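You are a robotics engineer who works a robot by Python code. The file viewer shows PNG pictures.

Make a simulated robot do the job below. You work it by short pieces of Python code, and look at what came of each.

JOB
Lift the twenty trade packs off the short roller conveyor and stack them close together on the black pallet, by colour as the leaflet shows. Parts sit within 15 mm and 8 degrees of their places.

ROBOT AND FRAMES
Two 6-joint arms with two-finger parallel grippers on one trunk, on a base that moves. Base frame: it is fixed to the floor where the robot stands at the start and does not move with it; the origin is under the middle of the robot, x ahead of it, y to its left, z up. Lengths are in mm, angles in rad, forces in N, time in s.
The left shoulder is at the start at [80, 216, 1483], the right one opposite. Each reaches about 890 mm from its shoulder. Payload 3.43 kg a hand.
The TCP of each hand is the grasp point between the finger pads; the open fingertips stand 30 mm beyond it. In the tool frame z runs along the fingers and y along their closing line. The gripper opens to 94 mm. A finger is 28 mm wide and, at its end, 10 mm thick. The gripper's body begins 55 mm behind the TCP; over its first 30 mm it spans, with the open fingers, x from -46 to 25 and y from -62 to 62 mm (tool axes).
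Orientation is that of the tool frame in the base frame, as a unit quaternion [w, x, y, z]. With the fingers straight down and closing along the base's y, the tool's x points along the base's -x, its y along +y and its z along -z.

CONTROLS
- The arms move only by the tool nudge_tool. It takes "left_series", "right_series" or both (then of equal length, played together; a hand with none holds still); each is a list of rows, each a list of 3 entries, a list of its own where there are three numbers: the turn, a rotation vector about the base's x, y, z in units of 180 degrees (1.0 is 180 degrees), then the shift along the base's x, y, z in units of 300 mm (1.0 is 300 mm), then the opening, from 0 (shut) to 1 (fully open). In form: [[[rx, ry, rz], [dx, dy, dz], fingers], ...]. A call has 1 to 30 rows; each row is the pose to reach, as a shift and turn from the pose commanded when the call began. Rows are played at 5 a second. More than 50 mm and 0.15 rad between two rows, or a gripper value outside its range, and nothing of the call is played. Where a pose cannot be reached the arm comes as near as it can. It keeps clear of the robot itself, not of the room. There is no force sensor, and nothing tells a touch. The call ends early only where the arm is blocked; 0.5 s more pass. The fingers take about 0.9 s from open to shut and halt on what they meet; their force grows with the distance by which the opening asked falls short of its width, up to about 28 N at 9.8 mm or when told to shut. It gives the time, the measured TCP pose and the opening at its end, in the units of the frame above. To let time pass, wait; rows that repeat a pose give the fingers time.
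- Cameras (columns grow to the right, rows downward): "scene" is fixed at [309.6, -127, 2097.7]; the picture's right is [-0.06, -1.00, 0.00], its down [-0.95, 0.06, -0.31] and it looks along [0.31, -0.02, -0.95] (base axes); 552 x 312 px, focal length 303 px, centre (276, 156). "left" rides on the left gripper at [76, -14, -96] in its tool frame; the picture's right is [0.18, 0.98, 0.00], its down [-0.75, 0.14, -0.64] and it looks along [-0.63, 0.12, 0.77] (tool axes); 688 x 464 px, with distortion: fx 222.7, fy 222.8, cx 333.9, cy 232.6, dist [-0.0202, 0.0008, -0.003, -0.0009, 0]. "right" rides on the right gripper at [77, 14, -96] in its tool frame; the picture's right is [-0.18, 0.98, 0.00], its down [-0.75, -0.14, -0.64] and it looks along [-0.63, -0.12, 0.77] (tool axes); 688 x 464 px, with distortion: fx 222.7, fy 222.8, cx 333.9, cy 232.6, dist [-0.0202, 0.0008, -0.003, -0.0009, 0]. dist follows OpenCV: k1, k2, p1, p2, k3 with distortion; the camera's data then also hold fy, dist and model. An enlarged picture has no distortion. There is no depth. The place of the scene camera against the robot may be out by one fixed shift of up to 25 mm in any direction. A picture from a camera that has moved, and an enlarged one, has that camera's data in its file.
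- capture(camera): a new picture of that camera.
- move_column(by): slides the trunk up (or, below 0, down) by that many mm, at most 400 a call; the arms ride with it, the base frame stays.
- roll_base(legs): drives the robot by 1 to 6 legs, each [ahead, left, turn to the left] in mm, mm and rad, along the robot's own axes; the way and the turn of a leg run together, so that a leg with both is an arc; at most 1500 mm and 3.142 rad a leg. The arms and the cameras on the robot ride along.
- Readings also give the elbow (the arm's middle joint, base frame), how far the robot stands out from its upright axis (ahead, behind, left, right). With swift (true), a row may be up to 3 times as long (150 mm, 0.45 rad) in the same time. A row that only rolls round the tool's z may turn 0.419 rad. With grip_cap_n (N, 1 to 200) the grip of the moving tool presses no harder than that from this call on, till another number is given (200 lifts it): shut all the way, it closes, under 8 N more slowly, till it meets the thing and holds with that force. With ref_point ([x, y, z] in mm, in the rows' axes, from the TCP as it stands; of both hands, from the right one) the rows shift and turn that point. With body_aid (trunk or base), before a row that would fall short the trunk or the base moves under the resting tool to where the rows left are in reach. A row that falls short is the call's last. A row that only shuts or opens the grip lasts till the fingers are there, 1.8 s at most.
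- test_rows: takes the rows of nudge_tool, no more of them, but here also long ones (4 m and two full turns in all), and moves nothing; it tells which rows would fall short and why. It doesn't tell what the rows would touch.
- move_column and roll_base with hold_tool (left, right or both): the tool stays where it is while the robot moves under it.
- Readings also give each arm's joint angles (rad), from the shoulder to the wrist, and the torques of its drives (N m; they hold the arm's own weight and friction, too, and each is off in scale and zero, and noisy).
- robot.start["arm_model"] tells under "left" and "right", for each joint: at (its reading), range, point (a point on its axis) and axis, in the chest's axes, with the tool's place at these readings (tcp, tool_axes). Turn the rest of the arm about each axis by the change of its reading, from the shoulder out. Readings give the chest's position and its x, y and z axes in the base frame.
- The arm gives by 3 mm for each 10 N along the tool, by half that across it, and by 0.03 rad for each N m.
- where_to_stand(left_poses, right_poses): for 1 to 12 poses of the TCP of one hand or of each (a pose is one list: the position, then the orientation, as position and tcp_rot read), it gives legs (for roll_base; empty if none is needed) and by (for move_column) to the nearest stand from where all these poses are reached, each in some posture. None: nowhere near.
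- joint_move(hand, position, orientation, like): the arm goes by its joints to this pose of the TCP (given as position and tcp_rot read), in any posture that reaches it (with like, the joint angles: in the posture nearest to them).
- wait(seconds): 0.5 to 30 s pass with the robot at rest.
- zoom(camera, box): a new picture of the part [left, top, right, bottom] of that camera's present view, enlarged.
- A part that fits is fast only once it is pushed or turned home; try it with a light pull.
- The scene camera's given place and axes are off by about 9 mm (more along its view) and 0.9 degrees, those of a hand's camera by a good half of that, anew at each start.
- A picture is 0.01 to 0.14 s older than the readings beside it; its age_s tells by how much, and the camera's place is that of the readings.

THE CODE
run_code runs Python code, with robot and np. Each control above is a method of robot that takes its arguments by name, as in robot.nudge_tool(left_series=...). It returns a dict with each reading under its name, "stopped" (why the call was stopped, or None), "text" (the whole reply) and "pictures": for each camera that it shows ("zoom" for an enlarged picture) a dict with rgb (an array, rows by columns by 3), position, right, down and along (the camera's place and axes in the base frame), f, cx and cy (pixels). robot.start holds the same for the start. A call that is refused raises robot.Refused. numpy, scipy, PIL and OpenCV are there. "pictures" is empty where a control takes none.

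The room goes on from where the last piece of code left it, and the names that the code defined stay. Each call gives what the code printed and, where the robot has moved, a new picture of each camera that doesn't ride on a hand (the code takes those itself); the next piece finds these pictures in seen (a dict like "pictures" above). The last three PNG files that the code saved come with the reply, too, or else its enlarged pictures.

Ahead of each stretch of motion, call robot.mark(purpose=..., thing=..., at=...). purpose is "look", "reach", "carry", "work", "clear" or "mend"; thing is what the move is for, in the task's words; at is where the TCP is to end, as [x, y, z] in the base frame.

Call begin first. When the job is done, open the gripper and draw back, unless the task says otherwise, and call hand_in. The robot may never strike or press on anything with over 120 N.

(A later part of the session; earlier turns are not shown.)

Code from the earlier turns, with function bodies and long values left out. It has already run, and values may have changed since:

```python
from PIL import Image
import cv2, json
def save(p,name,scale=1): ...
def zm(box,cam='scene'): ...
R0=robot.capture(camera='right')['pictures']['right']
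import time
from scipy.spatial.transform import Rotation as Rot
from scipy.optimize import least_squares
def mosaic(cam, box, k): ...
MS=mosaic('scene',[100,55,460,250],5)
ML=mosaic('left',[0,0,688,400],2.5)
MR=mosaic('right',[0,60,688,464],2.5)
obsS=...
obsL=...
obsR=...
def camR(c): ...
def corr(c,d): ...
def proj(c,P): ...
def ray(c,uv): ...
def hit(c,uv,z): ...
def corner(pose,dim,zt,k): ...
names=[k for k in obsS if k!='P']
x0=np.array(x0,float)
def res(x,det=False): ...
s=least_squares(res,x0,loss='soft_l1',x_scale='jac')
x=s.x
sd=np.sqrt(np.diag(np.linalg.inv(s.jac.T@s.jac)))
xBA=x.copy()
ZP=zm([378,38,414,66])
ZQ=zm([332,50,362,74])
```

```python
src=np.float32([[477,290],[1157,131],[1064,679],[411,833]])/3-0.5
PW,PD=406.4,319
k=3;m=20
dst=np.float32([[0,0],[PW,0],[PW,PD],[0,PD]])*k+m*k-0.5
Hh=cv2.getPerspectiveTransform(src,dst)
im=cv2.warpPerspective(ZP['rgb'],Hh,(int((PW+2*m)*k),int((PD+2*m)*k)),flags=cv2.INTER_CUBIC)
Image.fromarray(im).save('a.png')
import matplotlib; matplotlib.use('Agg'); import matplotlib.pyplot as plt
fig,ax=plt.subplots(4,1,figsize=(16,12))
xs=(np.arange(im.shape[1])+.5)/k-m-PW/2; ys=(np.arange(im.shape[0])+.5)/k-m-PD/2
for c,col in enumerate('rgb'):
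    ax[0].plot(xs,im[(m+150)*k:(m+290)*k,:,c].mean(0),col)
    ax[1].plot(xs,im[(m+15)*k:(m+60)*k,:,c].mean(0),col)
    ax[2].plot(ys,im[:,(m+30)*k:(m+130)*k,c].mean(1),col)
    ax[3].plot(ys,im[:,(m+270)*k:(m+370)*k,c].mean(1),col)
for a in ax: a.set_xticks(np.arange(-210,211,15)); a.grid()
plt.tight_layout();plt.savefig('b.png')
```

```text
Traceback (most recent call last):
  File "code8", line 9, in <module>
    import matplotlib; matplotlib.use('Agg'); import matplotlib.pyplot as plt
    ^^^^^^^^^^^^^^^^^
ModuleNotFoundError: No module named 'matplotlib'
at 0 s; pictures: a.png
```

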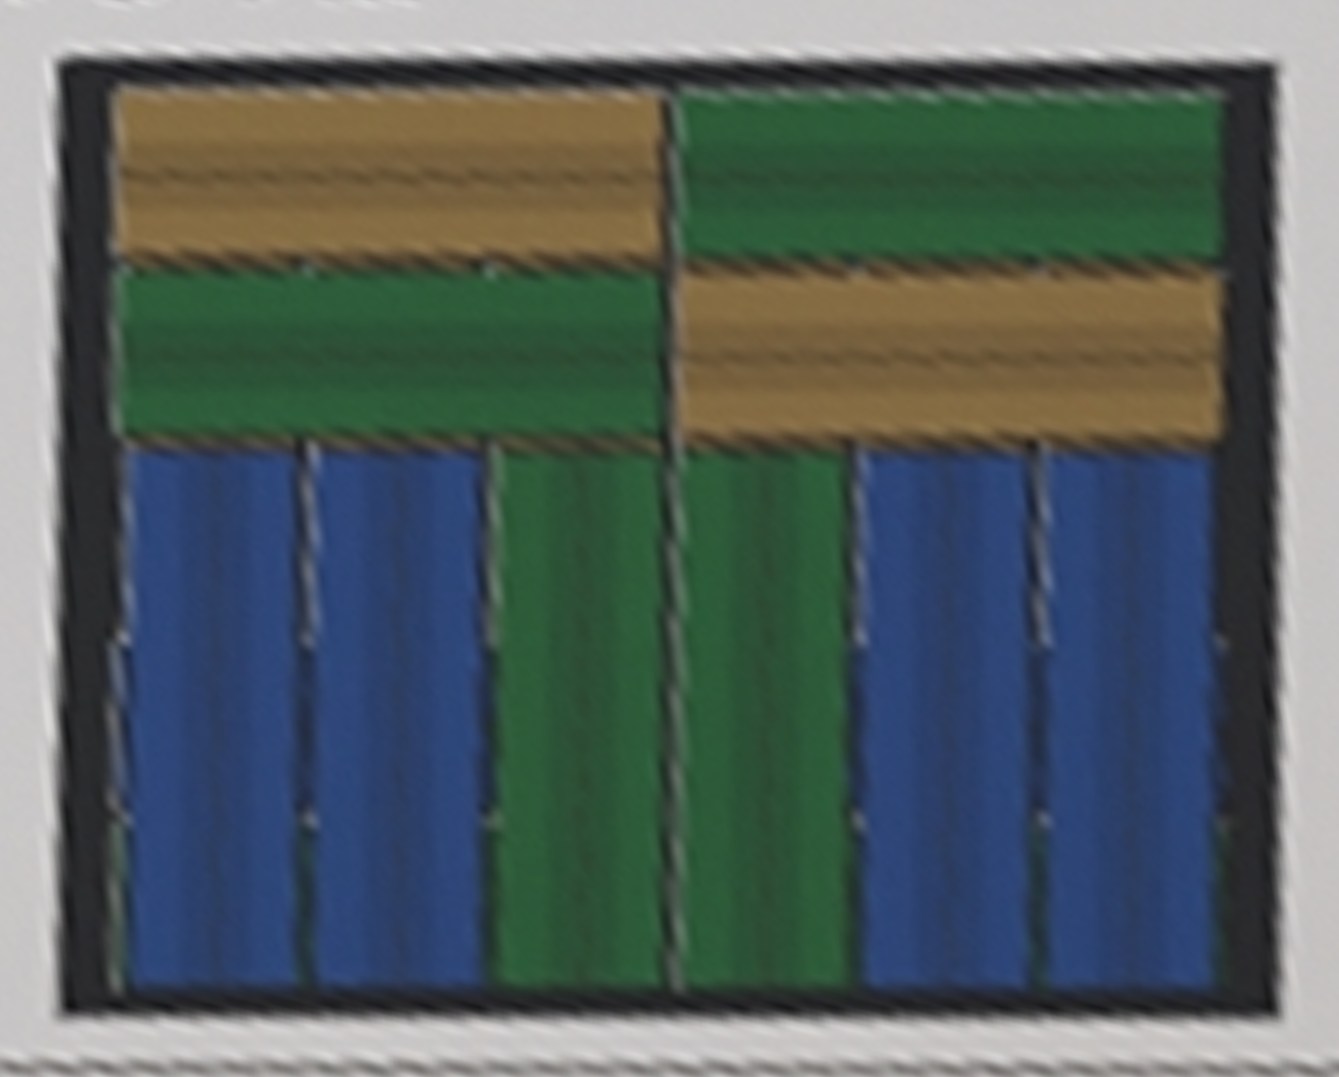

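```python
MS2=mosaic('scene',[100,150,460,312],4)
Image.fromarray(np.clip(MS2['rgb'].astype(float)*1.7,0,255).astype(np.uint8)).save('a.png')
ANG=np.radians(10.6)
EU=np.array([np.cos(ANG),np.sin(ANG),0]);EV=np.array([-np.sin(ANG),np.cos(ANG),0]);EZ=np.array([0,0,1.])
def uvz(P): P=np.asarray(P,float); return np.array([P@EU,P@EV,P[2]])
def xyz(u,v,z): return u*EU+v*EV+z*EZ
cS=corr(MS,xBA[0:6]);cL=corr(ML,xBA[6:12]);cR=corr(MR,xBA[12:18])
def tri(*pairs):
    A=np.zeros((3,3));b=np.zeros(3)
    for c,uv in pairs:
        d=ray(c,uv);M=np.eye(3)-np.outer(d,d);A+=M;b+=M@c['position']
    P=np.linalg.solve(A,b); return P,[np.round(proj(c,P)[0]-uv,1) for c,uv in pairs]
for nm,pr in dict(benchNL=((cS,(1122,692)),(cR,(622,316))),benchNR=((cS,(1696,540)),(cR,(115,509))),railR=((cS,(1110,652)),(cR,(660,392))),railL=((cS,(146,905)),(cL,(1564,22))),
   footR=((cS,(1368,655)),(cR,(527,228))),foot2=((cS,(1555,705)),(cR,(388,207)))).items():
    P,e=tri(*pr); print(nm,uvz(P),e)
for nm,c,uv in (('redfootL',cS,(487,935)),('redlegR',cR,(792,95)),('benchleg',cR,(742,132)),('footR',cR,(527,228)),('foot2',cR,(388,207))): print(nm,uvz(hit(c,uv,0)),uvz(hit(c,uv,30)),uvz(hit(c,uv,200)))
for j,n in enumerate(names+['P']): print(n,uvz([*xBA[25+3*j:27+3*j],0])[:2].round(0),end='; ')
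Image.fromarray(np.clip(R0['rgb'].astype(float)*1.6,0,255).astype(np.uint8)).resize((1376,928),Image.LANCZOS).save('b.png')
```

```text
benchNL [ 465.373 -475.707  753.783] [array([0., 0.]), array([0., 0.])]
benchNR [  465.288 -1042.281   757.044] [array([-0.2, -0.4]), array([-0.5, -0.3])]
railR [ 500.437 -459.999  805.178] [array([-7.2, -4.3]), array([-10.6,  -3.6])]
railL [481.075 352.534 849.29 ] [array([6.5, 7.1]), array([ 1.3, 24.9])]
footR [  518.6   -1022.406   -63.195] [array([ 4.4, 10.1]), array([5.3, 6.8])]
foot2 [  379.871 -1250.765   -47.574] [array([2.6, 9.9]), array([5. , 7.1])]
redfootL [469.519 283.122   0.   ] [466.889 276.57   30.   ] [451.986 239.446 200.   ]
redlegR [ 471.239 -394.621    0.   ] [ 467.709 -391.095   30.   ] [ 447.705 -371.117  200.   ]
benchleg [ 492.132 -501.891    0.   ] [ 488.04  -495.478   30.   ] [ 464.85  -459.141  200.   ]
footR [ 494.083 -982.272    0.   ] [ 489.938 -962.932   30.   ] [ 466.45  -853.335  200.   ]
foot2 [  364.535 -1208.165     0.   ] [  363.877 -1182.745    30.   ] [  360.145 -1038.699   200.   ]
15 [969. 242.]; 14 [872. 245.]; 13 [767. 243.]; 12 [661. 249.]; 11 [553. 249.]; 25 [982.  49.]; 24 [878.  47.]; 23 [765.  46.]; 22 [660.  49.]; 21 [550.  51.]; 35 [ 982. -148.]; 34 [ 877. -150.]; 33 [ 769. -151.]; 32 [ 659. -149.]; 31 [ 554. -148.]; 45 [ 985. -349.]; 44 [ 875. -345.]; 43 [ 767. -345.]; 42 [ 659. -347.]; 41 [ 581. -345.]; P [ 666. -757.];
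at 0 s; pictures: a.png, b.png
```

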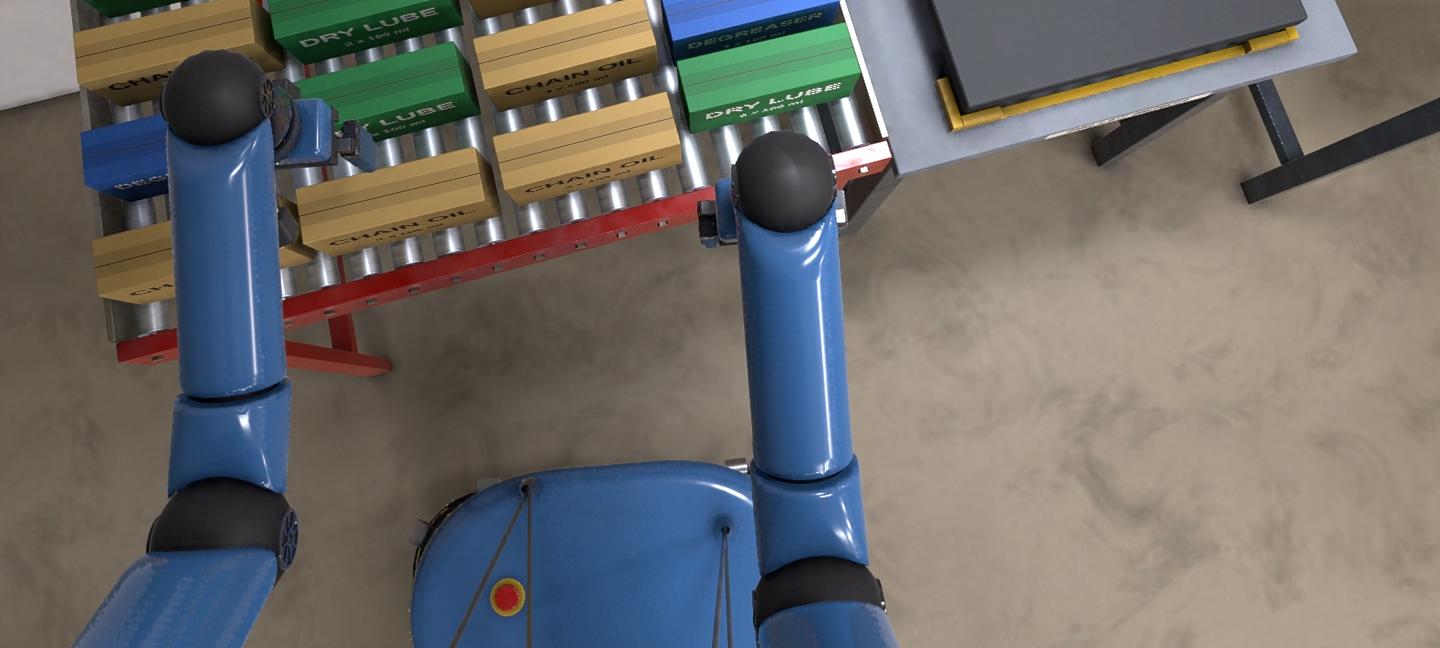

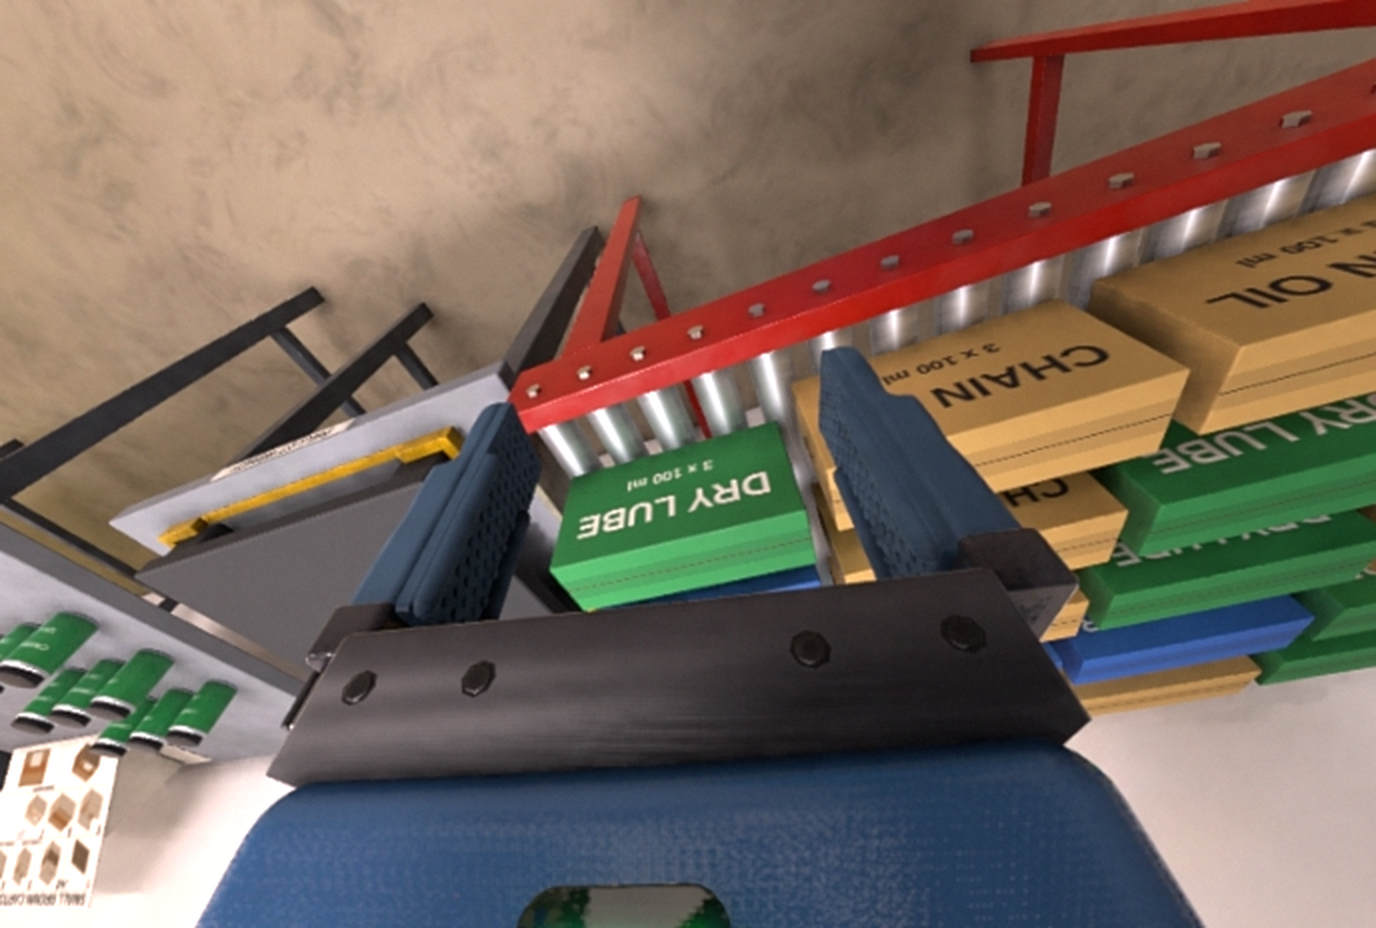

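```python
cS2=corr(MS2,xBA[0:6])
for z in (100,250,350):
    print(z,[hit(cS2,uv,z)[:2].round(0).tolist() for uv in [(412,640),(413,560),(440,510),(480,488),(540,470),(620,461),(700,462),(745,468),(526,485),(725,530),(478,480),(735,458),(412,530)]])
save(zm([190,250,310,312]),'a.png',2)
print(robot.where_to_stand(right_poses=[list(xyz(982,-148,920))+list(np.roll(Rot.from_matrix(np.c_[-EV,-EU,-EZ]).as_quat(),1))])['text'])
print(robot.where_to_stand(right_poses=[list(xyz(969,242,920))+list(np.roll(Rot.from_matrix(np.c_[-EV,-EU,-EZ]).as_quat(),1))])['text'])
print(robot.where_to_stand(left_poses=[list(xyz(982,-345,920))+list(np.roll(Rot.from_matrix(np.c_[EV,EU,-EZ]).as_quat(),1))])['text'])
print(np.linalg.det(np.c_[-EV,-EU,-EZ]))
```

```text
100 [[9.0, 307.0], [120.0, 305.0], [188.0, 264.0], [215.0, 202.0], [234.0, 108.0], [238.0, -17.0], [227.0, -141.0], [213.0, -211.0], [214.0, 131.0], [126.0, -172.0], [227.0, 205.0], [228.0, -196.0], [162.0, 307.0]]
250 [[32.0, 275.0], [134.0, 274.0], [197.0, 235.0], [222.0, 178.0], [240.0, 91.0], [243.0, -25.0], [233.0, -140.0], [220.0, -204.0], [221.0, 112.0], [139.0, -169.0], [233.0, 180.0], [235.0, -191.0], [173.0, 275.0]]
350 [[47.0, 254.0], [144.0, 252.0], [203.0, 216.0], [227.0, 161.0], [244.0, 80.0], [247.0, -30.0], [237.0, -139.0], [225.0, -200.0], [226.0, 99.0], [149.0, -166.0], [237.0, 164.0], [239.0, -187.0], [181.0, 253.0]]
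legs: [[300.0, 0.0, 0.0], [0.0, 0.0, 1.047]]
by: -100.0
legs: [[450.0, 750.0, 0.0]]
by: 0.0
legs: [[300.0, 0.0, 0.0], [0.0, 0.0, -1.047]]
by: -100.0
1.0
at 0 s; pictures: scene, a.png
```

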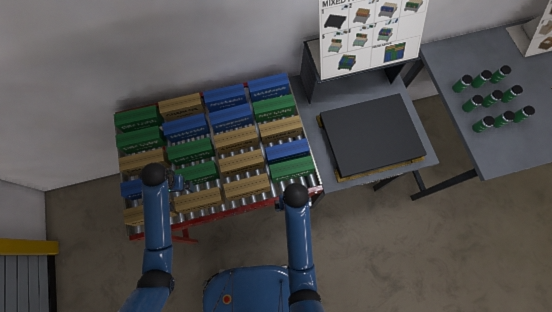

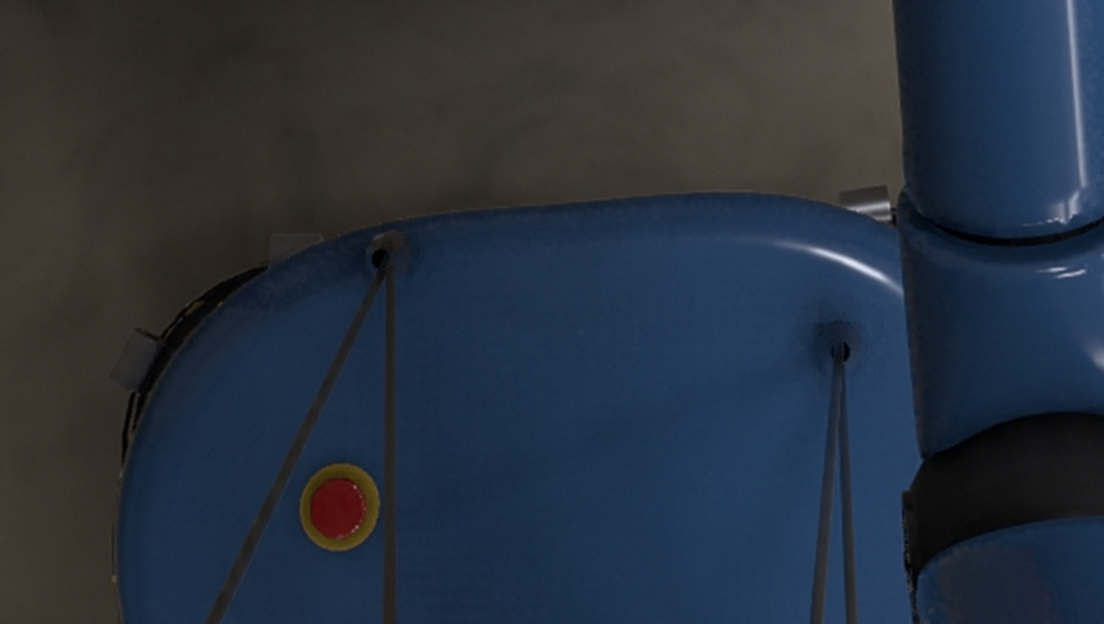

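```python
AM=robot.start['arm_model']
def fk(side,q):
    m=AM[side]; T=np.eye(4)
    for i in range(7):
        a=np.array(m['axis'][i]); 
        if np.linalg.norm(a)<.5: continue
        a=a/np.linalg.norm(a); p=np.array(m['point'][i]); R=Rot.from_rotvec(a*(q[i]-m['at'][i])).as_matrix()
        A=np.eye(4);A[:3,:3]=R;A[:3,3]=p-R@p; T=T@A
    return T[:3,:3]@np.array(m['tcp'])+T[:3,3], T[:3,:3]@np.array(m['tool_axes']).T
L1,L2=364.3,319.7
def armcheck(st,side,P,Zt):
    # st=(ub,vb,heading,chest z); P tcp (..,3) in uv; Zt tool z (..,3); returns dist, yaw, wrist pitch, elbow
    ub,vb,h,cz=st; sy=215.6 if side=='left' else -215.6
    S=np.array([ub+79.6*np.cos(h)-sy*np.sin(h),vb+79.6*np.sin(h)+sy*np.cos(h),cz])
    D=P-205*Zt-S; r=np.hypot(D[...,0],D[...,1]); d=np.linalg.norm(D,axis=-1)
    az=np.arctan2(D[...,1],D[...,0]); el=np.arctan2(D[...,2],r)
    dd=np.clip(d,100,L1+L2-1e-3)
    b=np.arccos((dd**2+L2**2-L1**2)/(2*dd*L2)); fe=el+b+0.116
    F=np.stack([np.cos(fe)*np.cos(az),np.cos(fe)*np.sin(az),np.sin(fe)],-1)
    wp=np.arccos(np.clip((F*Zt).sum(-1),-1,1))
    q4=np.pi-np.arccos((L1**2+L2**2-dd**2)/(2*L1*L2))+0.2177
    return d,(az-h+np.pi)%(2*np.pi)-np.pi,wp,q4
def okk(st,side,P,Zt,dm=672):
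    d,y,wp,q4=armcheck(st,side,P,Zt); return (d<dm)&(abs(y)<1.80)&(wp<1.97)&(q4<2.5)
PK={n:uvz([*xBA[25+3*j:27+3*j],0])[:2] for j,n in enumerate(names)}
COL=dict(zip('11 12 13 14 15 21 22 23 24 25 31 32 33 34 35 41 42 43 44 45'.split(),'TBTGGTGGBTTTTBBGBTGB'))
PC=np.array([666,-757.])
SL=[]
for v in (152.5,91.5,30.5,-30.5,-91.5,-152.5): SL.append((2,'T',60,v,'L',0))
for stp,c,u in ((3,'B',-60),(4,'G',-120)):
    for v in (93,-93): SL.append((stp,c,u,v,'C',0))
SL+=[(5,'T',120,93,'C',1),(5,'G',120,-93,'C',1),(6,'G',60,93,'C',1),(6,'T',60,-93,'C',1)]
for v,c in zip((152.5,91.5,30.5,-30.5,-91.5,-152.5),'BBGGBB'): SL.append((7,c,-60,v,'L',1))
PH=np.radians(np.arange(0,41,5))
def zt(e): return np.c_[np.outer(np.sin(PH),e),-np.cos(PH)]
def feas(st,side):
    pk={};pl=[]
    for n,p in PK.items():
        o=np.zeros(len(PH),bool)
        for e in ((0,1),(0,-1)):
            o|=okk(st,side,np.array([*p,920.]),zt(e))&okk(st,side,np.array([*p,1035.]),zt(e))
        pk[n]=o
    for s in SL:
        p=PC+s[2:4]; o=np.zeros(len(PH),bool)
        for e in (((1,0),(-1,0)) if s[4]=='L' else ((0,1),(0,-1))):
            o|=okk(st,side,np.array([*p,922.+96*s[5]]),zt(e))&okk(st,side,np.array([*p,1060. if s[5] else 1035]),zt(e))
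        pl.append(o)
    return pk,pl
half=np.array([(248,0),(245,100),(238,210),(200,265),(165,305),(100,305),(0,304),(-200,250),(-332,100)],float)
poly=np.r_[half,half[::-1]*[1,-1]].astype(np.float32)
LEGS=[(462,263),(462,303),(500,263),(462,-375),(462,-415),(500,-375),(478,-480),(478,-520),(478,-960),(478,-1000),(600,263),(600,-375)]
def clear(st):
    c,s=np.cos(st[2]),np.sin(st[2])
    return min(-cv2.pointPolygonTest(poly,(float((l[0]-st[0])*c+(l[1]-st[1])*s),float(-(l[0]-st[0])*s+(l[1]-st[1])*c)),True) for l in LEGS)
out=[]
for side in ('right','left'):
  for h in np.radians(np.arange(-60,61,15)):
    for vb in range(-800,200,40):
        ub=100
        while ub<280 and clear((ub+10,vb,h))>25: ub+=10
        for cz in (1250,1300,1350,1400,1450):
            st=(ub,vb,h,cz); pk,pl=feas(st,side)
            a=sum(o.any() for o in pk.values()); b=sum(o.any() for o in pl)
            out.append((a+b,side,st,a,b,[n for n,o in pk.items() if not o.any()],[i for i,o in enumerate(pl) if not o.any()]))
out.sort(key=lambda t:-t[0])
for side in ('right','left'):
    for o in [o for o in out if o[1]==side][:14]: print(o[1],o[2][:2],round(np.degrees(o[2][2])),o[2][3],o[3:])
```

```text
right (280, -80) 15 1450 (np.int64(14), np.int64(17), ['15', '14', '25', '43', '42', '41'], [4, 5, 19])
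right (160, -200) 15 1350 (np.int64(9), np.int64(20), ['15', '14', '13', '12', '25', '24', '35', '45', '43', '42', '41'], [])
right (170, -160) 15 1400 (np.int64(10), np.int64(19), ['15', '14', '13', '25', '24', '35', '45', '43', '42', '41'], [5])
right (280, -40) 15 1400 (np.int64(12), np.int64(17), ['15', '34', '33', '32', '31', '43', '42', '41'], [4, 5, 19])
right (120, -320) 30 1450 (np.int64(9), np.int64(20), ['15', '14', '13', '12', '11', '25', '24', '23', '35', '34', '45'], [])
right (130, -240) 30 1350 (np.int64(9), np.int64(20), ['15', '14', '13', '12', '25', '24', '35', '45', '43', '42', '41'], [])
right (130, -200) 30 1400 (np.int64(10), np.int64(19), ['15', '14', '13', '25', '24', '35', '45', '43', '42', '41'], [5])
right (190, -240) 0 1450 (np.int64(8), np.int64(20), ['15', '14', '13', '12', '11', '25', '24', '23', '35', '34', '45', '44'], [])
right (190, -200) 0 1350 (np.int64(8), np.int64(20), ['15', '14', '13', '12', '25', '24', '35', '34', '45', '43', '42', '41'], [])
right (220, -120) 0 1400 (np.int64(10), np.int64(18), ['15', '14', '13', '25', '24', '35', '45', '43', '42', '41'], [4, 5])
right (150, -280) 15 1450 (np.int64(8), np.int64(20), ['15', '14', '13', '12', '11', '25', '24', '23', '35', '34', '45', '44'], [])
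right (160, -200) 15 1400 (np.int64(9), np.int64(19), ['15', '14', '13', '12', '25', '24', '35', '45', '43', '42', '41'], [5])
right (280, -40) 15 1450 (np.int64(14), np.int64(14), ['15', '14', '25', '33', '32', '31'], [3, 4, 5, 11, 18, 19])
right (140, -400) 30 1450 (np.int64(8), np.int64(20), ['15', '14', '13', '12', '11', '25', '24', '23', '22', '35', '34', '45'], [])
left (140, -640) -30 1450 (np.int64(9), np.int64(20), ['15', '14', '13', '12', '11', '25', '24', '23', '35', '34', '45'], [])
left (140, -600) -30 1450 (np.int64(9), np.int64(20), ['15', '14', '13', '12', '11', '25', '24', '23', '35', '34', '45'], [])
left (130, -560) -30 1400 (np.int64(9), np.int64(20), ['15', '14', '13', '12', '25', '24', '35', '45', '43', '42', '41'], [])
left (170, -680) -15 1450 (np.int64(9), np.int64(20), ['15', '14', '13', '12', '11', '25', '24', '23', '35', '34', '45'], [])
left (170, -640) -15 1450 (np.int64(9), np.int64(20), ['15', '14', '13', '12', '11', '25', '24', '23', '35', '34', '45'], [])
left (160, -600) -15 1350 (np.int64(9), np.int64(20), ['15', '14', '13', '12', '25', '24', '35', '45', '43', '42', '41'], [])
left (120, -600) -45 1450 (np.int64(8), np.int64(20), ['15', '14', '13', '12', '11', '25', '24', '23', '21', '35', '34', '45'], [])
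left (120, -560) -45 1450 (np.int64(8), np.int64(20), ['15', '14', '13', '12', '11', '25', '24', '23', '21', '35', '34', '45'], [])
left (100, -520) -45 1400 (np.int64(8), np.int64(20), ['15', '14', '13', '12', '11', '25', '24', '35', '45', '43', '42', '41'], [])
left (100, -440) -45 1400 (np.int64(9), np.int64(19), ['15', '14', '13', '11', '25', '24', '35', '45', '43', '42', '41'], [5])
left (150, -680) -30 1450 (np.int64(8), np.int64(20), ['15', '14', '13', '12', '11', '25', '24', '23', '22', '35', '34', '45'], [])
left (140, -600) -30 1400 (np.int64(8), np.int64(20), ['15', '14', '13', '12', '11', '25', '24', '35', '45', '43', '42', '41'], [])
left (130, -560) -30 1350 (np.int64(9), np.int64(19), ['15', '14', '13', '12', '25', '24', '35', '45', '43', '42', '41'], [14])
left (120, -520) -30 1350 (np.int64(8), np.int64(20), ['15', '14', '13', '25', '24', '35', '32', '31', '45', '43', '42', '41'], [])
at 0 s; pictures: none, as the robot has not moved
```

```python
def q2R(q): return Rot.from_quat([q[1],q[2],q[3],q[0]]).as_matrix()
def R2q(R): return np.roll(Rot.from_matrix(R).as_quat(),1)
Pr=np.array(robot.start['right_position']);Rr=q2R(robot.start['right_tcp_rot'])
def totool(c,P,R):
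    o=dict(c);o['position']=R.T@(c['position']-P)
    for k in('right','down','along'):o[k]=R.T@c[k]
    return o
for cc in (MR,cR):
    ct=totool(cc,Pr,Rr); print(ct['position'])
    for uv in [(1028,290),(1075,287),(1112,342),(1148,345),(1200,400),(1255,470),(1290,512),(1025,385),(1047,432),(640,355),(608,357),(570,422),(540,432),(437,607),(678,432),(661,487)]:
        d=ray(ct,uv); 
        print(uv,[(ct['position']+d*(X-ct['position'][0])/d[0]).round(1).tolist() for X in (14,8)], (ct['position']+d*(np.sign(d[1])*47-ct['position'][1])/d[1]).round(1))
save(zm([390,160,560,300],'right'),'a.png',1.6)
save(zm([150,190,290,330],'right'),'b.png',1.6)
```

```text
[ 77.07   14.954 -96.1  ]
(1028, 290) [[14.0, 47.5, 20.4], [8.0, 50.5, 31.5]] [14.9 47.  18.8]
(1075, 287) [[14.0, 57.0, 18.2], [8.0, 61.0, 29.1]] [29.  47.  -8.9]
(1112, 342) [[14.0, 56.3, -4.9], [8.0, 60.2, 3.8]] [ 28.2  47.  -25.4]
(1148, 345) [[14.0, 61.6, -7.6], [8.0, 66.1, 0.8]] [ 33.8  47.  -35.4]
(1200, 400) [[14.0, 62.5, -24.7], [8.0, 67.0, -17.9]] [ 34.6  47.  -48. ]
(1255, 470) [[14.0, 62.1, -40.7], [8.0, 66.5, -35.4]] [ 34.2  47.  -58.4]
(1290, 512) [[14.0, 62.0, -48.4], [8.0, 66.5, -43.9]] [ 34.2  47.  -63.6]
(1025, 385) [[14.0, 37.9, -14.1], [8.0, 40.1, -6.3]] [-10.9  47.   18.3]
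(1047, 432) [[14.0, 38.0, -27.2], [8.0, 40.2, -20.7]] [-10.6  47.   -0.4]
(640, 355) [[14.0, -45.3, 20.6], [8.0, -51.1, 31.7]] [ 12.3 -47.   23.8]
(608, 357) [[14.0, -54.3, 22.3], [8.0, -60.9, 33.5]] [ 20.7 -47.    9.8]
(570, 422) [[14.0, -54.4, -3.5], [8.0, -61.0, 5.3]] [ 20.7 -47.  -13.4]
(540, 432) [[14.0, -60.5, -5.4], [8.0, -67.7, 3.2]] [ 25.3 -47.  -21.7]
(437, 607) [[14.0, -59.1, -47.7], [8.0, -66.2, -43.1]] [ 24.3 -47.  -55.6]
(678, 432) [[14.0, -28.0, -12.6], [8.0, -32.1, -4.7]] [-13.8 -47.   24.2]
(661, 487) [[14.0, -27.7, -27.7], [8.0, -31.8, -21.2]] [-14.4 -47.    3.2]
[ 76.512  15.991 -92.34 ]
(1028, 290) [[14.0, 48.6, 24.3], [8.0, 51.7, 35.5]] [17.  47.  18.7]
(1075, 287) [[14.0, 58.1, 22.2], [8.0, 62.2, 33.2]] [30.5 47.  -8. ]
(1112, 342) [[14.0, 57.4, -1.0], [8.0, 61.4, 7.7]] [ 29.7  47.  -24. ]
(1148, 345) [[14.0, 62.8, -3.7], [8.0, 67.3, 4.8]] [ 35.1  47.  -33.6]
(1200, 400) [[14.0, 63.7, -20.8], [8.0, 68.2, -13.9]] [ 35.9  47.  -45.8]
(1255, 470) [[14.0, 63.2, -36.8], [8.0, 67.7, -31.5]] [ 35.5  47.  -55.9]
(1290, 512) [[14.0, 63.2, -44.5], [8.0, 67.7, -39.9]] [ 35.5  47.  -60.9]
(1025, 385) [[14.0, 39.1, -10.4], [8.0, 41.3, -2.5]] [-7.5 47.  17.8]
(1047, 432) [[14.0, 39.2, -23.5], [8.0, 41.4, -16.9]] [-7.1 47.  -0.3]
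(640, 355) [[14.0, -43.7, 23.3], [8.0, -49.4, 34.4]] [ 10.5 -47.   29.8]
(608, 357) [[14.0, -52.5, 24.9], [8.0, -59.1, 36.2]] [ 19.  -47.   15.5]
(570, 422) [[14.0, -52.5, -0.7], [8.0, -59.0, 8.1]] [ 19. -47.  -8.]
(540, 432) [[14.0, -58.5, -2.7], [8.0, -65.6, 5.9]] [ 23.6 -47.  -16.5]
(437, 607) [[14.0, -56.9, -44.5], [8.0, -63.9, -39.9]] [ 22.5 -47.  -51. ]
(678, 432) [[14.0, -26.4, -9.5], [8.0, -30.5, -1.6]] [-16.3 -47.   30.6]
(661, 487) [[14.0, -26.1, -24.5], [8.0, -30.1, -17.9]] [-17.  -47.    9.3]
at 0 s; pictures: a.png, b.png
```

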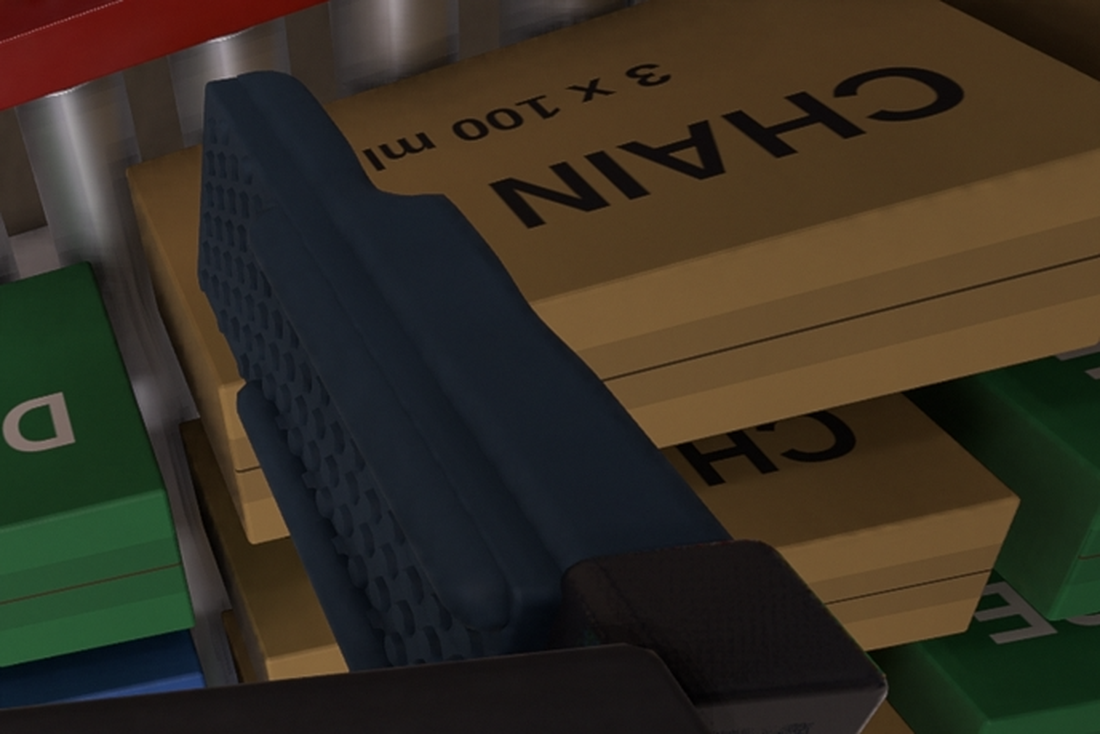

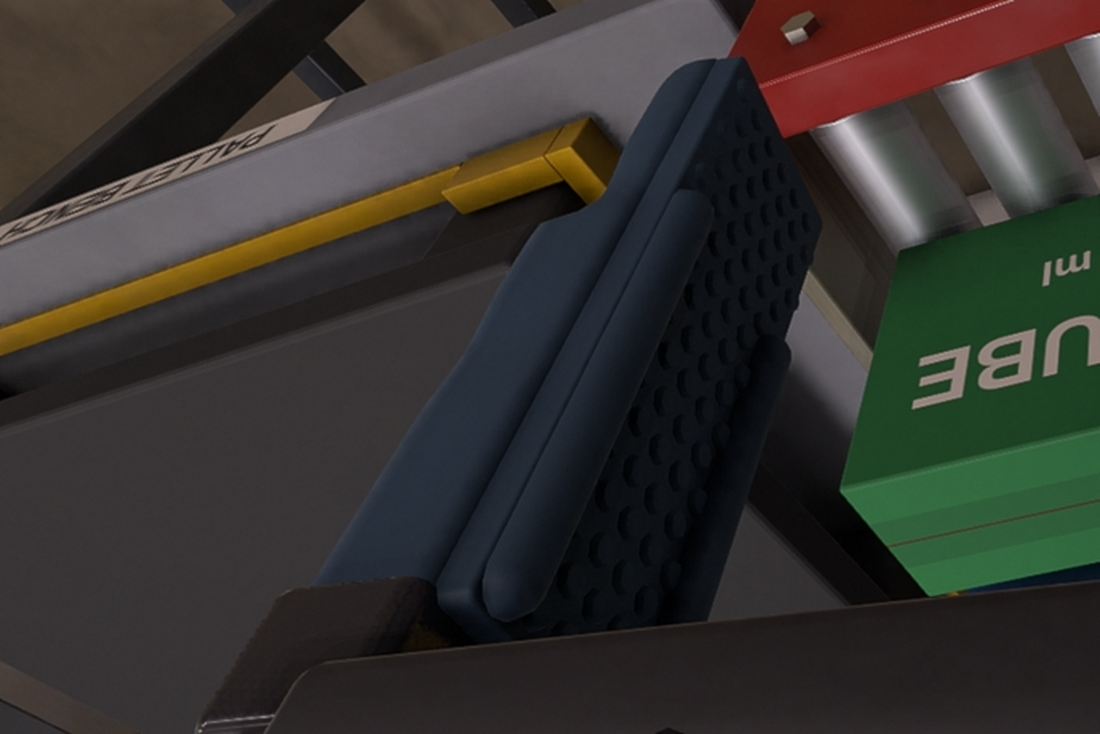

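```python
for nm,uv in (('shelf foot L',(1049,244)),('shelf foot R',(1456,147)),('shelf back L',(1001,100))): print(nm,uvz(hit(cS,uv,755)))
for z in (900,950,1000,1050): print(z,uvz(hit(cS,(1083,128),z)),uvz(hit(cS,(1091,138),z)),uvz(hit(cS,(1603,17),z)),uvz(hit(cS,(1106,124),z)))
from scipy.optimize import linear_sum_assignment
ORDER=[5,4,3,2,1,0,7,6,9,8,11,10,13,12,19,18,17,16,15,14]
PH=np.radians(np.arange(0,31,5)); PN=list(PK)
def marg(st,P,Zt):
    d,y,wp,q4=armcheck(st,'right',P,Zt)
    return np.minimum(np.minimum(680-d,(1.85-abs(y))*300),np.minimum((2.0-wp)*250,(2.55-q4)*300))
Pp=np.array([[*PK[n],0] for n in PN]); Zc=np.stack([zt((0,1)),zt((0,-1))])
def slotZ(s,first):
    es=((1,0),(-1,0)) if s[4]=='L' else ((0,1),(0,-1))
    Z=np.stack([zt(e) for e in es])
    if first: return Z,np.zeros(3)
    away=np.array([0,1,0.]) if s[4]=='L' else np.array([-1.,0,0])
    R=Rot.from_rotvec(np.cross(EZ,away)*np.radians(9)).as_matrix()
    return Z@R.T,away*15
SZ=[slotZ(SL[i],i in(5,10,11,19)) for i in range(20)]
SZa=np.array([z for z,_ in SZ]); SP=np.array([[*(PC+SL[i][2:4]),0]+SZ[i][1] for i in range(20)]); SLz=np.array([922.+96*s[5] for s in SL])
cm=np.array([[COL[n]==s[1] for s in SL] for n in PN])
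def Mmat(st):
    a=np.minimum(marg(st,(Pp+[0,0,922])[:,None,None,:],Zc[None]),marg(st,(Pp+[0,0,1035])[:,None,None,:],Zc[None])).max(1)
    b=np.minimum(marg(st,(SP+np.outer(SLz,EZ))[:,None,None,:],SZa),marg(st,(SP+np.outer(np.where(SLz>950,1058,1000),EZ))[:,None,None,:],SZa)).max(1)
    return np.minimum(a[:,None,:],b[None,:,:]).max(2)
def score(X,cuts,det=False):
    M=np.zeros((20,20));pen=0
    for k in range(len(cuts)-1):
        st=X[4*k:4*k+4]; idx=ORDER[cuts[k]:cuts[k+1]]; M[:,idx]=Mmat(st)[:,idx]
        pen+=max(0,35-clear(st))**2*3+max(0,st[3]-1500)**2+max(0,st[0]-300)**2+max(0,1230-st[3])**2
    C=np.where(cm,np.maximum(0,18-M)**2,1e7); r,c=linear_sum_assignment(C)
    if det: return [(PN[r[list(c).index(i)]],i,int(M[r[list(c).index(i)],i])) for i in ORDER]
    return C[r,c].sum()+pen
rng=np.random.default_rng(0)
def opt(cuts,X0,n=2500):
    X=np.array(X0,float);f=score(X,cuts); sc=np.tile([20,30,.1,30],len(cuts)-1)
    for it in range(n):
        Y=X+sc*rng.normal(size=len(X))*(rng.random(len(X))<.35)*rng.choice([.15,.5,1.5]); g=score(Y,cuts)
        if g<=f: X,f=Y,g
    return f,X
t=time.time()
for cuts,X0 in (([0,10,20],[160,-280,.3,1430,290,-70,.25,1350]),([0,8,20],[160,-280,.3,1430,290,-70,.25,1350]),([0,10,15,20],[160,-280,.3,1430,280,-80,.25,1400,290,-50,.25,1300]),([0,10,16,20],[160,-280,.3,1430,280,-80,.25,1400,290,-50,.25,1300]),([0,9,16,20],[160,-280,.3,1430,280,-80,.25,1400,290,-50,.25,1300])):
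    f,X=opt(cuts,X0); print(cuts,round(f),X.reshape(-1,4).round(2).tolist(),score(X,cuts,True),round(time.time()-t))
```

```text
shelf foot L [ 913.74  -541.801  755.   ]
shelf foot R [ 915.007 -977.818  755.   ]
shelf back L [1083.449 -541.485  755.   ]
900 [ 951.386 -567.227  900.   ] [ 939.646 -571.237  900.   ] [  943.291 -1078.967   900.   ] [ 950.132 -588.901  900.   ]
950 [ 923.892 -551.201  950.   ] [ 912.637 -555.046  950.   ] [  916.132 -1041.852   950.   ] [ 922.691 -571.983  950.   ]
1000 [ 896.399 -535.176 1000.   ] [ 885.627 -538.855 1000.   ] [  888.972 -1004.737  1000.   ] [ 895.249 -555.064 1000.   ]
1050 [ 868.906 -519.15  1050.   ] [ 858.618 -522.664 1050.   ] [ 861.812 -967.622 1050.   ] [ 867.808 -538.145 1050.   ]
[0, 10, 20] 8445 [[133.04, -252.2, 0.52, 1468.93], [313.92, -71.38, 0.37, 1400.7]] [('11', 5, -23), ('31', 4, 46), ('32', 3, 60), ('43', 2, 18), ('33', 1, 71), ('21', 0, 117), ('42', 7, -5), ('34', 6, -12), ('44', 9, 16), ('41', 8, -11), ('23', 11, 24), ('13', 10, 51), ('25', 13, 53), ('22', 12, 33), ('45', 19, -16), ('12', 18, 33), ('14', 17, 14), ('15', 16, -20), ('24', 15, 0), ('35', 14, -8)] 9
[0, 8, 20] 10598 [[144.56, -231.21, 0.39, 1446.92], [315.6, -72.09, 0.38, 1445.16]] [('11', 5, -15), ('31', 4, 51), ('32', 3, 46), ('43', 2, 7), ('33', 1, 63), ('21', 0, 103), ('42', 7, -18), ('34', 6, -9), ('41', 9, -14), ('15', 8, -37), ('14', 11, 24), ('13', 10, 80), ('25', 13, 34), ('23', 12, 55), ('45', 19, -30), ('12', 18, 45), ('44', 17, 3), ('22', 16, 13), ('35', 15, 13), ('24', 14, 14)] 19
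[0, 10, 15, 20] 4987 [[138.52, -239.88, 0.44, 1448.87], [279.99, -78.83, 0.29, 1368.56], [298.14, -17.17, 0.47, 1448.69]] [('11', 5, -15), ('31', 4, 53), ('32', 3, 47), ('43', 2, 8), ('33', 1, 63), ('21', 0, 104), ('42', 7, -18), ('34', 6, -7), ('44', 9, 21), ('22', 8, 71), ('14', 11, 13), ('13', 10, 32), ('25', 13, 20), ('23', 12, 11), ('35', 19, 5), ('12', 18, 0), ('41', 17, 3), ('15', 16, -7), ('45', 15, 14), ('24', 14, 9)] 33
[0, 10, 16, 20] 3994 [[127.71, -256.77, 0.54, 1451.73], [291.16, -69.94, 0.23, 1370.11], [307.81, -21.39, 0.59, 1478.97]] [('11', 5, -15), ('31', 4, 55), ('32', 3, 48), ('43', 2, 8), ('33', 1, 64), ('21', 0, 106), ('42', 7, -17), ('34', 6, -5), ('44', 9, 24), ('22', 8, 72), ('14', 11, 13), ('13', 10, 33), ('25', 13, 20), ('23', 12, 12), ('45', 19, 3), ('24', 18, 35), ('15', 17, 0), ('41', 16, 20), ('12', 15, 22), ('35', 14, 7)] 46
[0, 9, 16, 20] 4525 [[153.12, -220.96, 0.32, 1442.38], [290.45, -72.98, 0.26, 1377.54], [245.31, 61.59, 0.42, 1381.21]] [('11', 5, -15), ('31', 4, 47), ('32', 3, 43), ('43', 2, 6), ('33', 1, 61), ('21', 0, 100), ('42', 7, -20), ('34', 6, -10), ('44', 9, 18), ('23', 8, 15), ('22', 11, 13), ('13', 10, 37), ('25', 13, 22), ('14', 12, 14), ('35', 19, 1), ('24', 18, 37), ('15', 17, 4), ('41', 16, 7), ('45', 15, 19), ('12', 14, 22)] 59
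at 0 s; pictures: none, as the robot has not moved
```

```python
from functools import lru_cache
@lru_cache(maxsize=20000)
def AB(st):
    a=np.minimum(marg(st,(Pp+[0,0,922])[:,None,None,:],Zc[None]),marg(st,(Pp+[0,0,1035])[:,None,None,:],Zc[None])).max(1)
    b=np.minimum(marg(st,(SP+np.outer(SLz,EZ))[:,None,None,:],SZa),marg(st,(SP+np.outer(np.where(SLz>950,1058,1000),EZ))[:,None,None,:],SZa)).max(1)
    pen=max(0,42-clear(st))**2*3+max(0,st[3]-1490)**2+max(0,st[0]-295)**2+max(0,1260-st[3])**2
    return a[:,:],b,pen
tiltpen=np.array([0,0,0,0,0,1,4.])
cmo=cm[:,ORDER]
def score2(X,cuts,det=False):
    K=len(X); ab=[AB(tuple(x)) for x in X]; ev=np.searchsorted(cuts,np.arange(40),side='right')
    A=np.stack([ab[k][0] for k in ev[0::2]],1); B=np.stack([ab[ev[2*j+1]][1][ORDER[j]] for j in range(20)])
    M3=np.minimum(A,B[None])-tiltpen; M=M3.max(2)
    C=np.where(cmo,np.maximum(0,16-M)**2,1e7); r,c=linear_sum_assignment(C)
    if det:
        o=np.argsort(c); return [(PN[r[j]],ORDER[c[j]],int(ev[2*c[j]]),int(ev[2*c[j]+1]),int(M[r[j],c[j]]),int(M3[r[j],c[j]].argmax()*5)) for j in o]
    D=np.diff(np.r_[[[0,0,-ANG,1483]],X],axis=0)
    return C[r,c].sum()+sum(x[2] for x in ab)+0.15*(np.hypot(D[:,0],D[:,1])+200*abs(D[:,2])+.5*abs(D[:,3])).sum()
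def opt2(X,cuts,n,T0=300):
    X=np.array(X,float);cuts=np.array(cuts);f=score2(X,cuts);best=(f,X,cuts); sc=np.array([20,35,.1,35])
    for it in range(n):
        T=T0*(1-it/n)**3; Y=X.copy();c=cuts.copy()
        if rng.random()<.25:
            c[rng.integers(len(c))]+=rng.choice([-4,-2,-1,1,2,4]); c=np.sort(np.clip(c,1,39))
        else:
            Y[rng.integers(len(X))]+=sc*rng.normal(size=4)*(rng.random(4)<.6)*rng.choice([.15,.5,1.5])
        g=score2(Y,c)
        if g<=f-T*np.log(rng.random()): X,cuts,f=Y,c,g
        if f<best[0]: best=(f,X,cuts)
    return best
t=time.time(); RES=[]
inits=[([[190,-100,.0,1450],[160,-330,.3,1460],[280,-80,.25,1380],[290,-30,.3,1350]],[1,20,32]),
([[160,-330,.3,1460],[280,-80,.25,1450],[280,-80,.25,1350],[290,-30,.3,1350]],[11,20,32]),
([[280,-40,.1,1380],[160,-330,.3,1460],[280,-80,.25,1350],[290,-30,.3,1400]],[1,18,32]),
([[280,-40,.1,1380],[160,-330,.3,1460],[280,-80,.25,1450],[280,-80,.25,1350],[290,-30,.3,1400]],[1,18,26,32])]
for X0,c0 in inits:
  for rep in range(2):
    f,X,c=opt2(X0,c0,9000); RES.append((f,X,c)); print(round(f),c,X.round(2).tolist(),'\n   ',score2(X,c,True),round(time.time()-t))
```

```text
2521 [ 1  8 32] [[161.8, -204.49, -0.14, 1395.4], [181.15, -228.76, -0.03, 1391.9], [296.21, -69.43, 0.3, 1421.8], [288.85, 2.96, 0.55, 1445.56]] 
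    [('43', 5, 0, 1, 15, 30), ('31', 4, 1, 1, 16, 30), ('33', 3, 1, 1, 53, 30), ('32', 2, 1, 1, 26, 30), ('13', 1, 2, 2, 69, 30), ('11', 0, 2, 2, 88, 30), ('45', 7, 2, 2, 31, 30), ('24', 6, 2, 2, 53, 30), ('23', 9, 2, 2, 30, 30), ('22', 8, 2, 2, 44, 30), ('14', 11, 2, 2, 5, 30), ('25', 10, 2, 2, 13, 25), ('21', 13, 2, 2, 42, 25), ('44', 12, 2, 2, -10, 30), ('34', 19, 2, 2, -17, 20), ('12', 18, 2, 2, 47, 20), ('41', 17, 3, 3, 7, 15), ('15', 16, 3, 3, 6, 25), ('42', 15, 3, 3, 10, 20), ('35', 14, 3, 3, 3, 5)] 17
2675 [ 1 20 30] [[42.49, -177.82, 0.81, 1469.84], [105.41, -441.77, 0.89, 1421.32], [301.68, -70.41, 0.41, 1328.57], [291.04, -70.76, 0.4, 1474.3]] 
    [('11', 5, 0, 1, 28, 20), ('21', 4, 1, 1, 62, 25), ('33', 3, 1, 1, 66, 25), ('32', 2, 1, 1, 59, 30), ('31', 1, 1, 1, 58, 30), ('43', 0, 1, 1, 13, 30), ('34', 7, 1, 1, -16, 25), ('42', 6, 1, 1, -3, 30), ('44', 9, 1, 1, 12, 30), ('22', 8, 1, 1, 19, 30), ('14', 11, 2, 2, 55, 30), ('25', 10, 2, 2, 6, 30), ('13', 13, 2, 2, 38, 30), ('15', 12, 2, 2, 3, 30), ('12', 19, 2, 2, -7, 20), ('35', 18, 3, 3, 37, 5), ('41', 17, 3, 3, 16, 30), ('23', 16, 3, 3, 30, 15), ('24', 15, 3, 3, 31, 15), ('45', 14, 3, 3, 32, 20)] 34
924 [ 7 25 30] [[133.05, -272.48, 0.23, 1420.44], [292.11, -65.18, 0.34, 1409.63], [300.58, -71.87, 0.41, 1329.74], [290.42, -69.7, 0.41, 1475.29]] 
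    [('43', 5, 0, 0, 17, 30), ('33', 4, 0, 0, 40, 25), ('32', 3, 0, 0, 49, 30), ('31', 2, 0, 1, 41, 30), ('13', 1, 1, 1, 83, 30), ('11', 0, 1, 1, 79, 30), ('45', 7, 1, 1, 25, 30), ('24', 6, 1, 1, 41, 30), ('14', 9, 1, 1, 16, 30), ('23', 8, 1, 1, 26, 30), ('22', 11, 1, 1, 26, 30), ('25', 10, 1, 1, 25, 25), ('21', 13, 1, 2, 26, 25), ('15', 12, 2, 2, 2, 30), ('12', 19, 2, 2, -6, 20), ('35', 18, 3, 3, 37, 0), ('41', 17, 3, 3, 17, 30), ('44', 16, 3, 3, 16, 20), ('42', 15, 3, 3, 17, 20), ('34', 14, 3, 3, 16, 25)] 51
453 [ 6 20 27] [[159.05, -248.76, 0.12, 1411.94], [256.08, -65.08, 0.38, 1478.3], [284.56, -56.06, 0.57, 1367.28], [199.78, -128.47, 0.51, 1395.31]] 
    [('21', 5, 0, 0, 16, 30), ('33', 4, 0, 0, 51, 25), ('32', 3, 0, 0, 39, 30), ('43', 2, 1, 1, 15, 30), ('11', 1, 1, 1, 95, 25), ('31', 0, 1, 1, 25, 30), ('34', 7, 1, 1, 19, 30), ('42', 6, 1, 1, 18, 30), ('41', 9, 1, 1, 19, 25), ('44', 8, 1, 1, 35, 30), ('15', 11, 2, 2, 15, 30), ('25', 10, 2, 2, 26, 30), ('13', 13, 2, 2, 21, 30), ('14', 12, 2, 3, 53, 30), ('35', 19, 3, 3, 2, 20), ('45', 18, 3, 3, 10, 10), ('23', 17, 3, 3, 20, 25), ('22', 16, 3, 3, 19, 30), ('24', 15, 3, 3, 13, 30), ('12', 14, 3, 3, 9, 30)] 63
2673 [ 1 20 30] [[14.37, -65.87, 0.32, 1445.21], [104.74, -441.41, 0.89, 1422.71], [299.93, -71.39, 0.42, 1328.61], [294.96, -69.48, 0.42, 1476.79]] 
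    [('11', 5, 0, 1, 18, 25), ('21', 4, 1, 1, 62, 25), ('33', 3, 1, 1, 65, 25), ('32', 2, 1, 1, 60, 30), ('31', 1, 1, 1, 59, 30), ('43', 0, 1, 1, 13, 30), ('34', 7, 1, 1, -16, 25), ('42', 6, 1, 1, -2, 30), ('44', 9, 1, 1, 11, 30), ('22', 8, 1, 1, 18, 30), ('14', 11, 2, 2, 55, 30), ('25', 10, 2, 2, 6, 30), ('13', 13, 2, 2, 38, 30), ('15', 12, 2, 2, 2, 30), ('12', 19, 2, 2, -7, 20), ('35', 18, 3, 3, 35, 0), ('41', 17, 3, 3, 15, 30), ('23', 16, 3, 3, 22, 15), ('24', 15, 3, 3, 32, 15), ('45', 14, 3, 3, 31, 20)] 75
2096 [ 1 22 32] [[206.3, -110.53, 0.89, 1435.41], [107.92, -443.19, 0.89, 1429.1], [172.78, -124.36, 0.42, 1340.96], [240.01, 60.99, 0.44, 1372.23]] 
    [('25', 5, 0, 1, 16, 20), ('21', 4, 1, 1, 59, 25), ('33', 3, 1, 1, 64, 25), ('32', 2, 1, 1, 64, 30), ('31', 1, 1, 1, 64, 30), ('43', 0, 1, 1, 17, 30), ('34', 7, 1, 1, -17, 25), ('42', 6, 1, 1, 1, 30), ('41', 9, 1, 1, 6, 30), ('22', 8, 1, 1, 16, 30), ('44', 11, 1, 1, 39, 20), ('11', 10, 2, 2, 25, 30), ('13', 13, 2, 2, 20, 30), ('23', 12, 2, 2, 15, 30), ('12', 19, 2, 2, 16, 25), ('24', 18, 2, 2, 37, 30), ('15', 17, 3, 3, 3, 25), ('14', 16, 3, 3, 19, 15), ('45', 15, 3, 3, 19, 20), ('35', 14, 3, 3, 10, 30)] 88
545 [ 1 10 29 34] [[225.47, -81.84, 0.51, 1362.49], [138.11, -270.99, 0.24, 1423.99], [294.8, -65.01, 0.31, 1459.8], [255.44, -84.34, 0.35, 1347.2], [260.03, 42.79, 0.53, 1423.44]] 
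    [('25', 5, 0, 1, 15, 25), ('43', 4, 1, 1, 16, 30), ('33', 3, 1, 1, 44, 25), ('32', 2, 1, 1, 49, 30), ('31', 1, 1, 1, 43, 30), ('11', 0, 2, 2, 116, 30), ('12', 7, 2, 2, 44, 30), ('35', 6, 2, 2, 36, 10), ('23', 9, 2, 2, 28, 25), ('22', 8, 2, 2, 50, 30), ('41', 11, 2, 2, 10, 30), ('13', 10, 2, 2, 51, 30), ('21', 13, 2, 2, 56, 30), ('44', 12, 2, 2, 14, 30), ('34', 19, 2, 3, 3, 25), ('24', 18, 3, 3, 21, 30), ('14', 17, 3, 3, 11, 30), ('15', 16, 4, 4, 8, 25), ('42', 15, 4, 4, 16, 25), ('45', 14, 4, 4, 10, 10)] 103
513 [ 1  4 21 32] [[231.08, -106.94, 0.53, 1359.58], [185.91, -205.18, -0.05, 1356.45], [253.7, -82.83, 0.38, 1487.02], [177.43, -138.56, 0.18, 1358.14], [281.06, 7.69, 0.53, 1434.11]] 
    [('25', 5, 0, 1, 14, 30), ('33', 4, 1, 1, 30, 30), ('32', 3, 2, 2, 16, 25), ('13', 2, 2, 2, 16, 30), ('31', 1, 2, 2, 33, 30), ('43', 0, 2, 2, 15, 30), ('42', 7, 2, 2, 15, 30), ('24', 6, 2, 2, 38, 25), ('23', 9, 2, 2, 23, 25), ('44', 8, 2, 2, 37, 30), ('41', 11, 2, 3, 14, 30), ('21', 10, 3, 3, 17, 30), ('11', 13, 3, 3, 70, 30), ('22', 12, 3, 3, 26, 30), ('34', 19, 3, 3, 33, 30), ('12', 18, 3, 3, 17, 30), ('14', 17, 4, 4, 13, 10), ('15', 16, 4, 4, 5, 25), ('45', 15, 4, 4, 14, 0), ('35', 14, 4, 4, 2, 10)] 116
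at 0 s; pictures: none, as the robot has not moved
```

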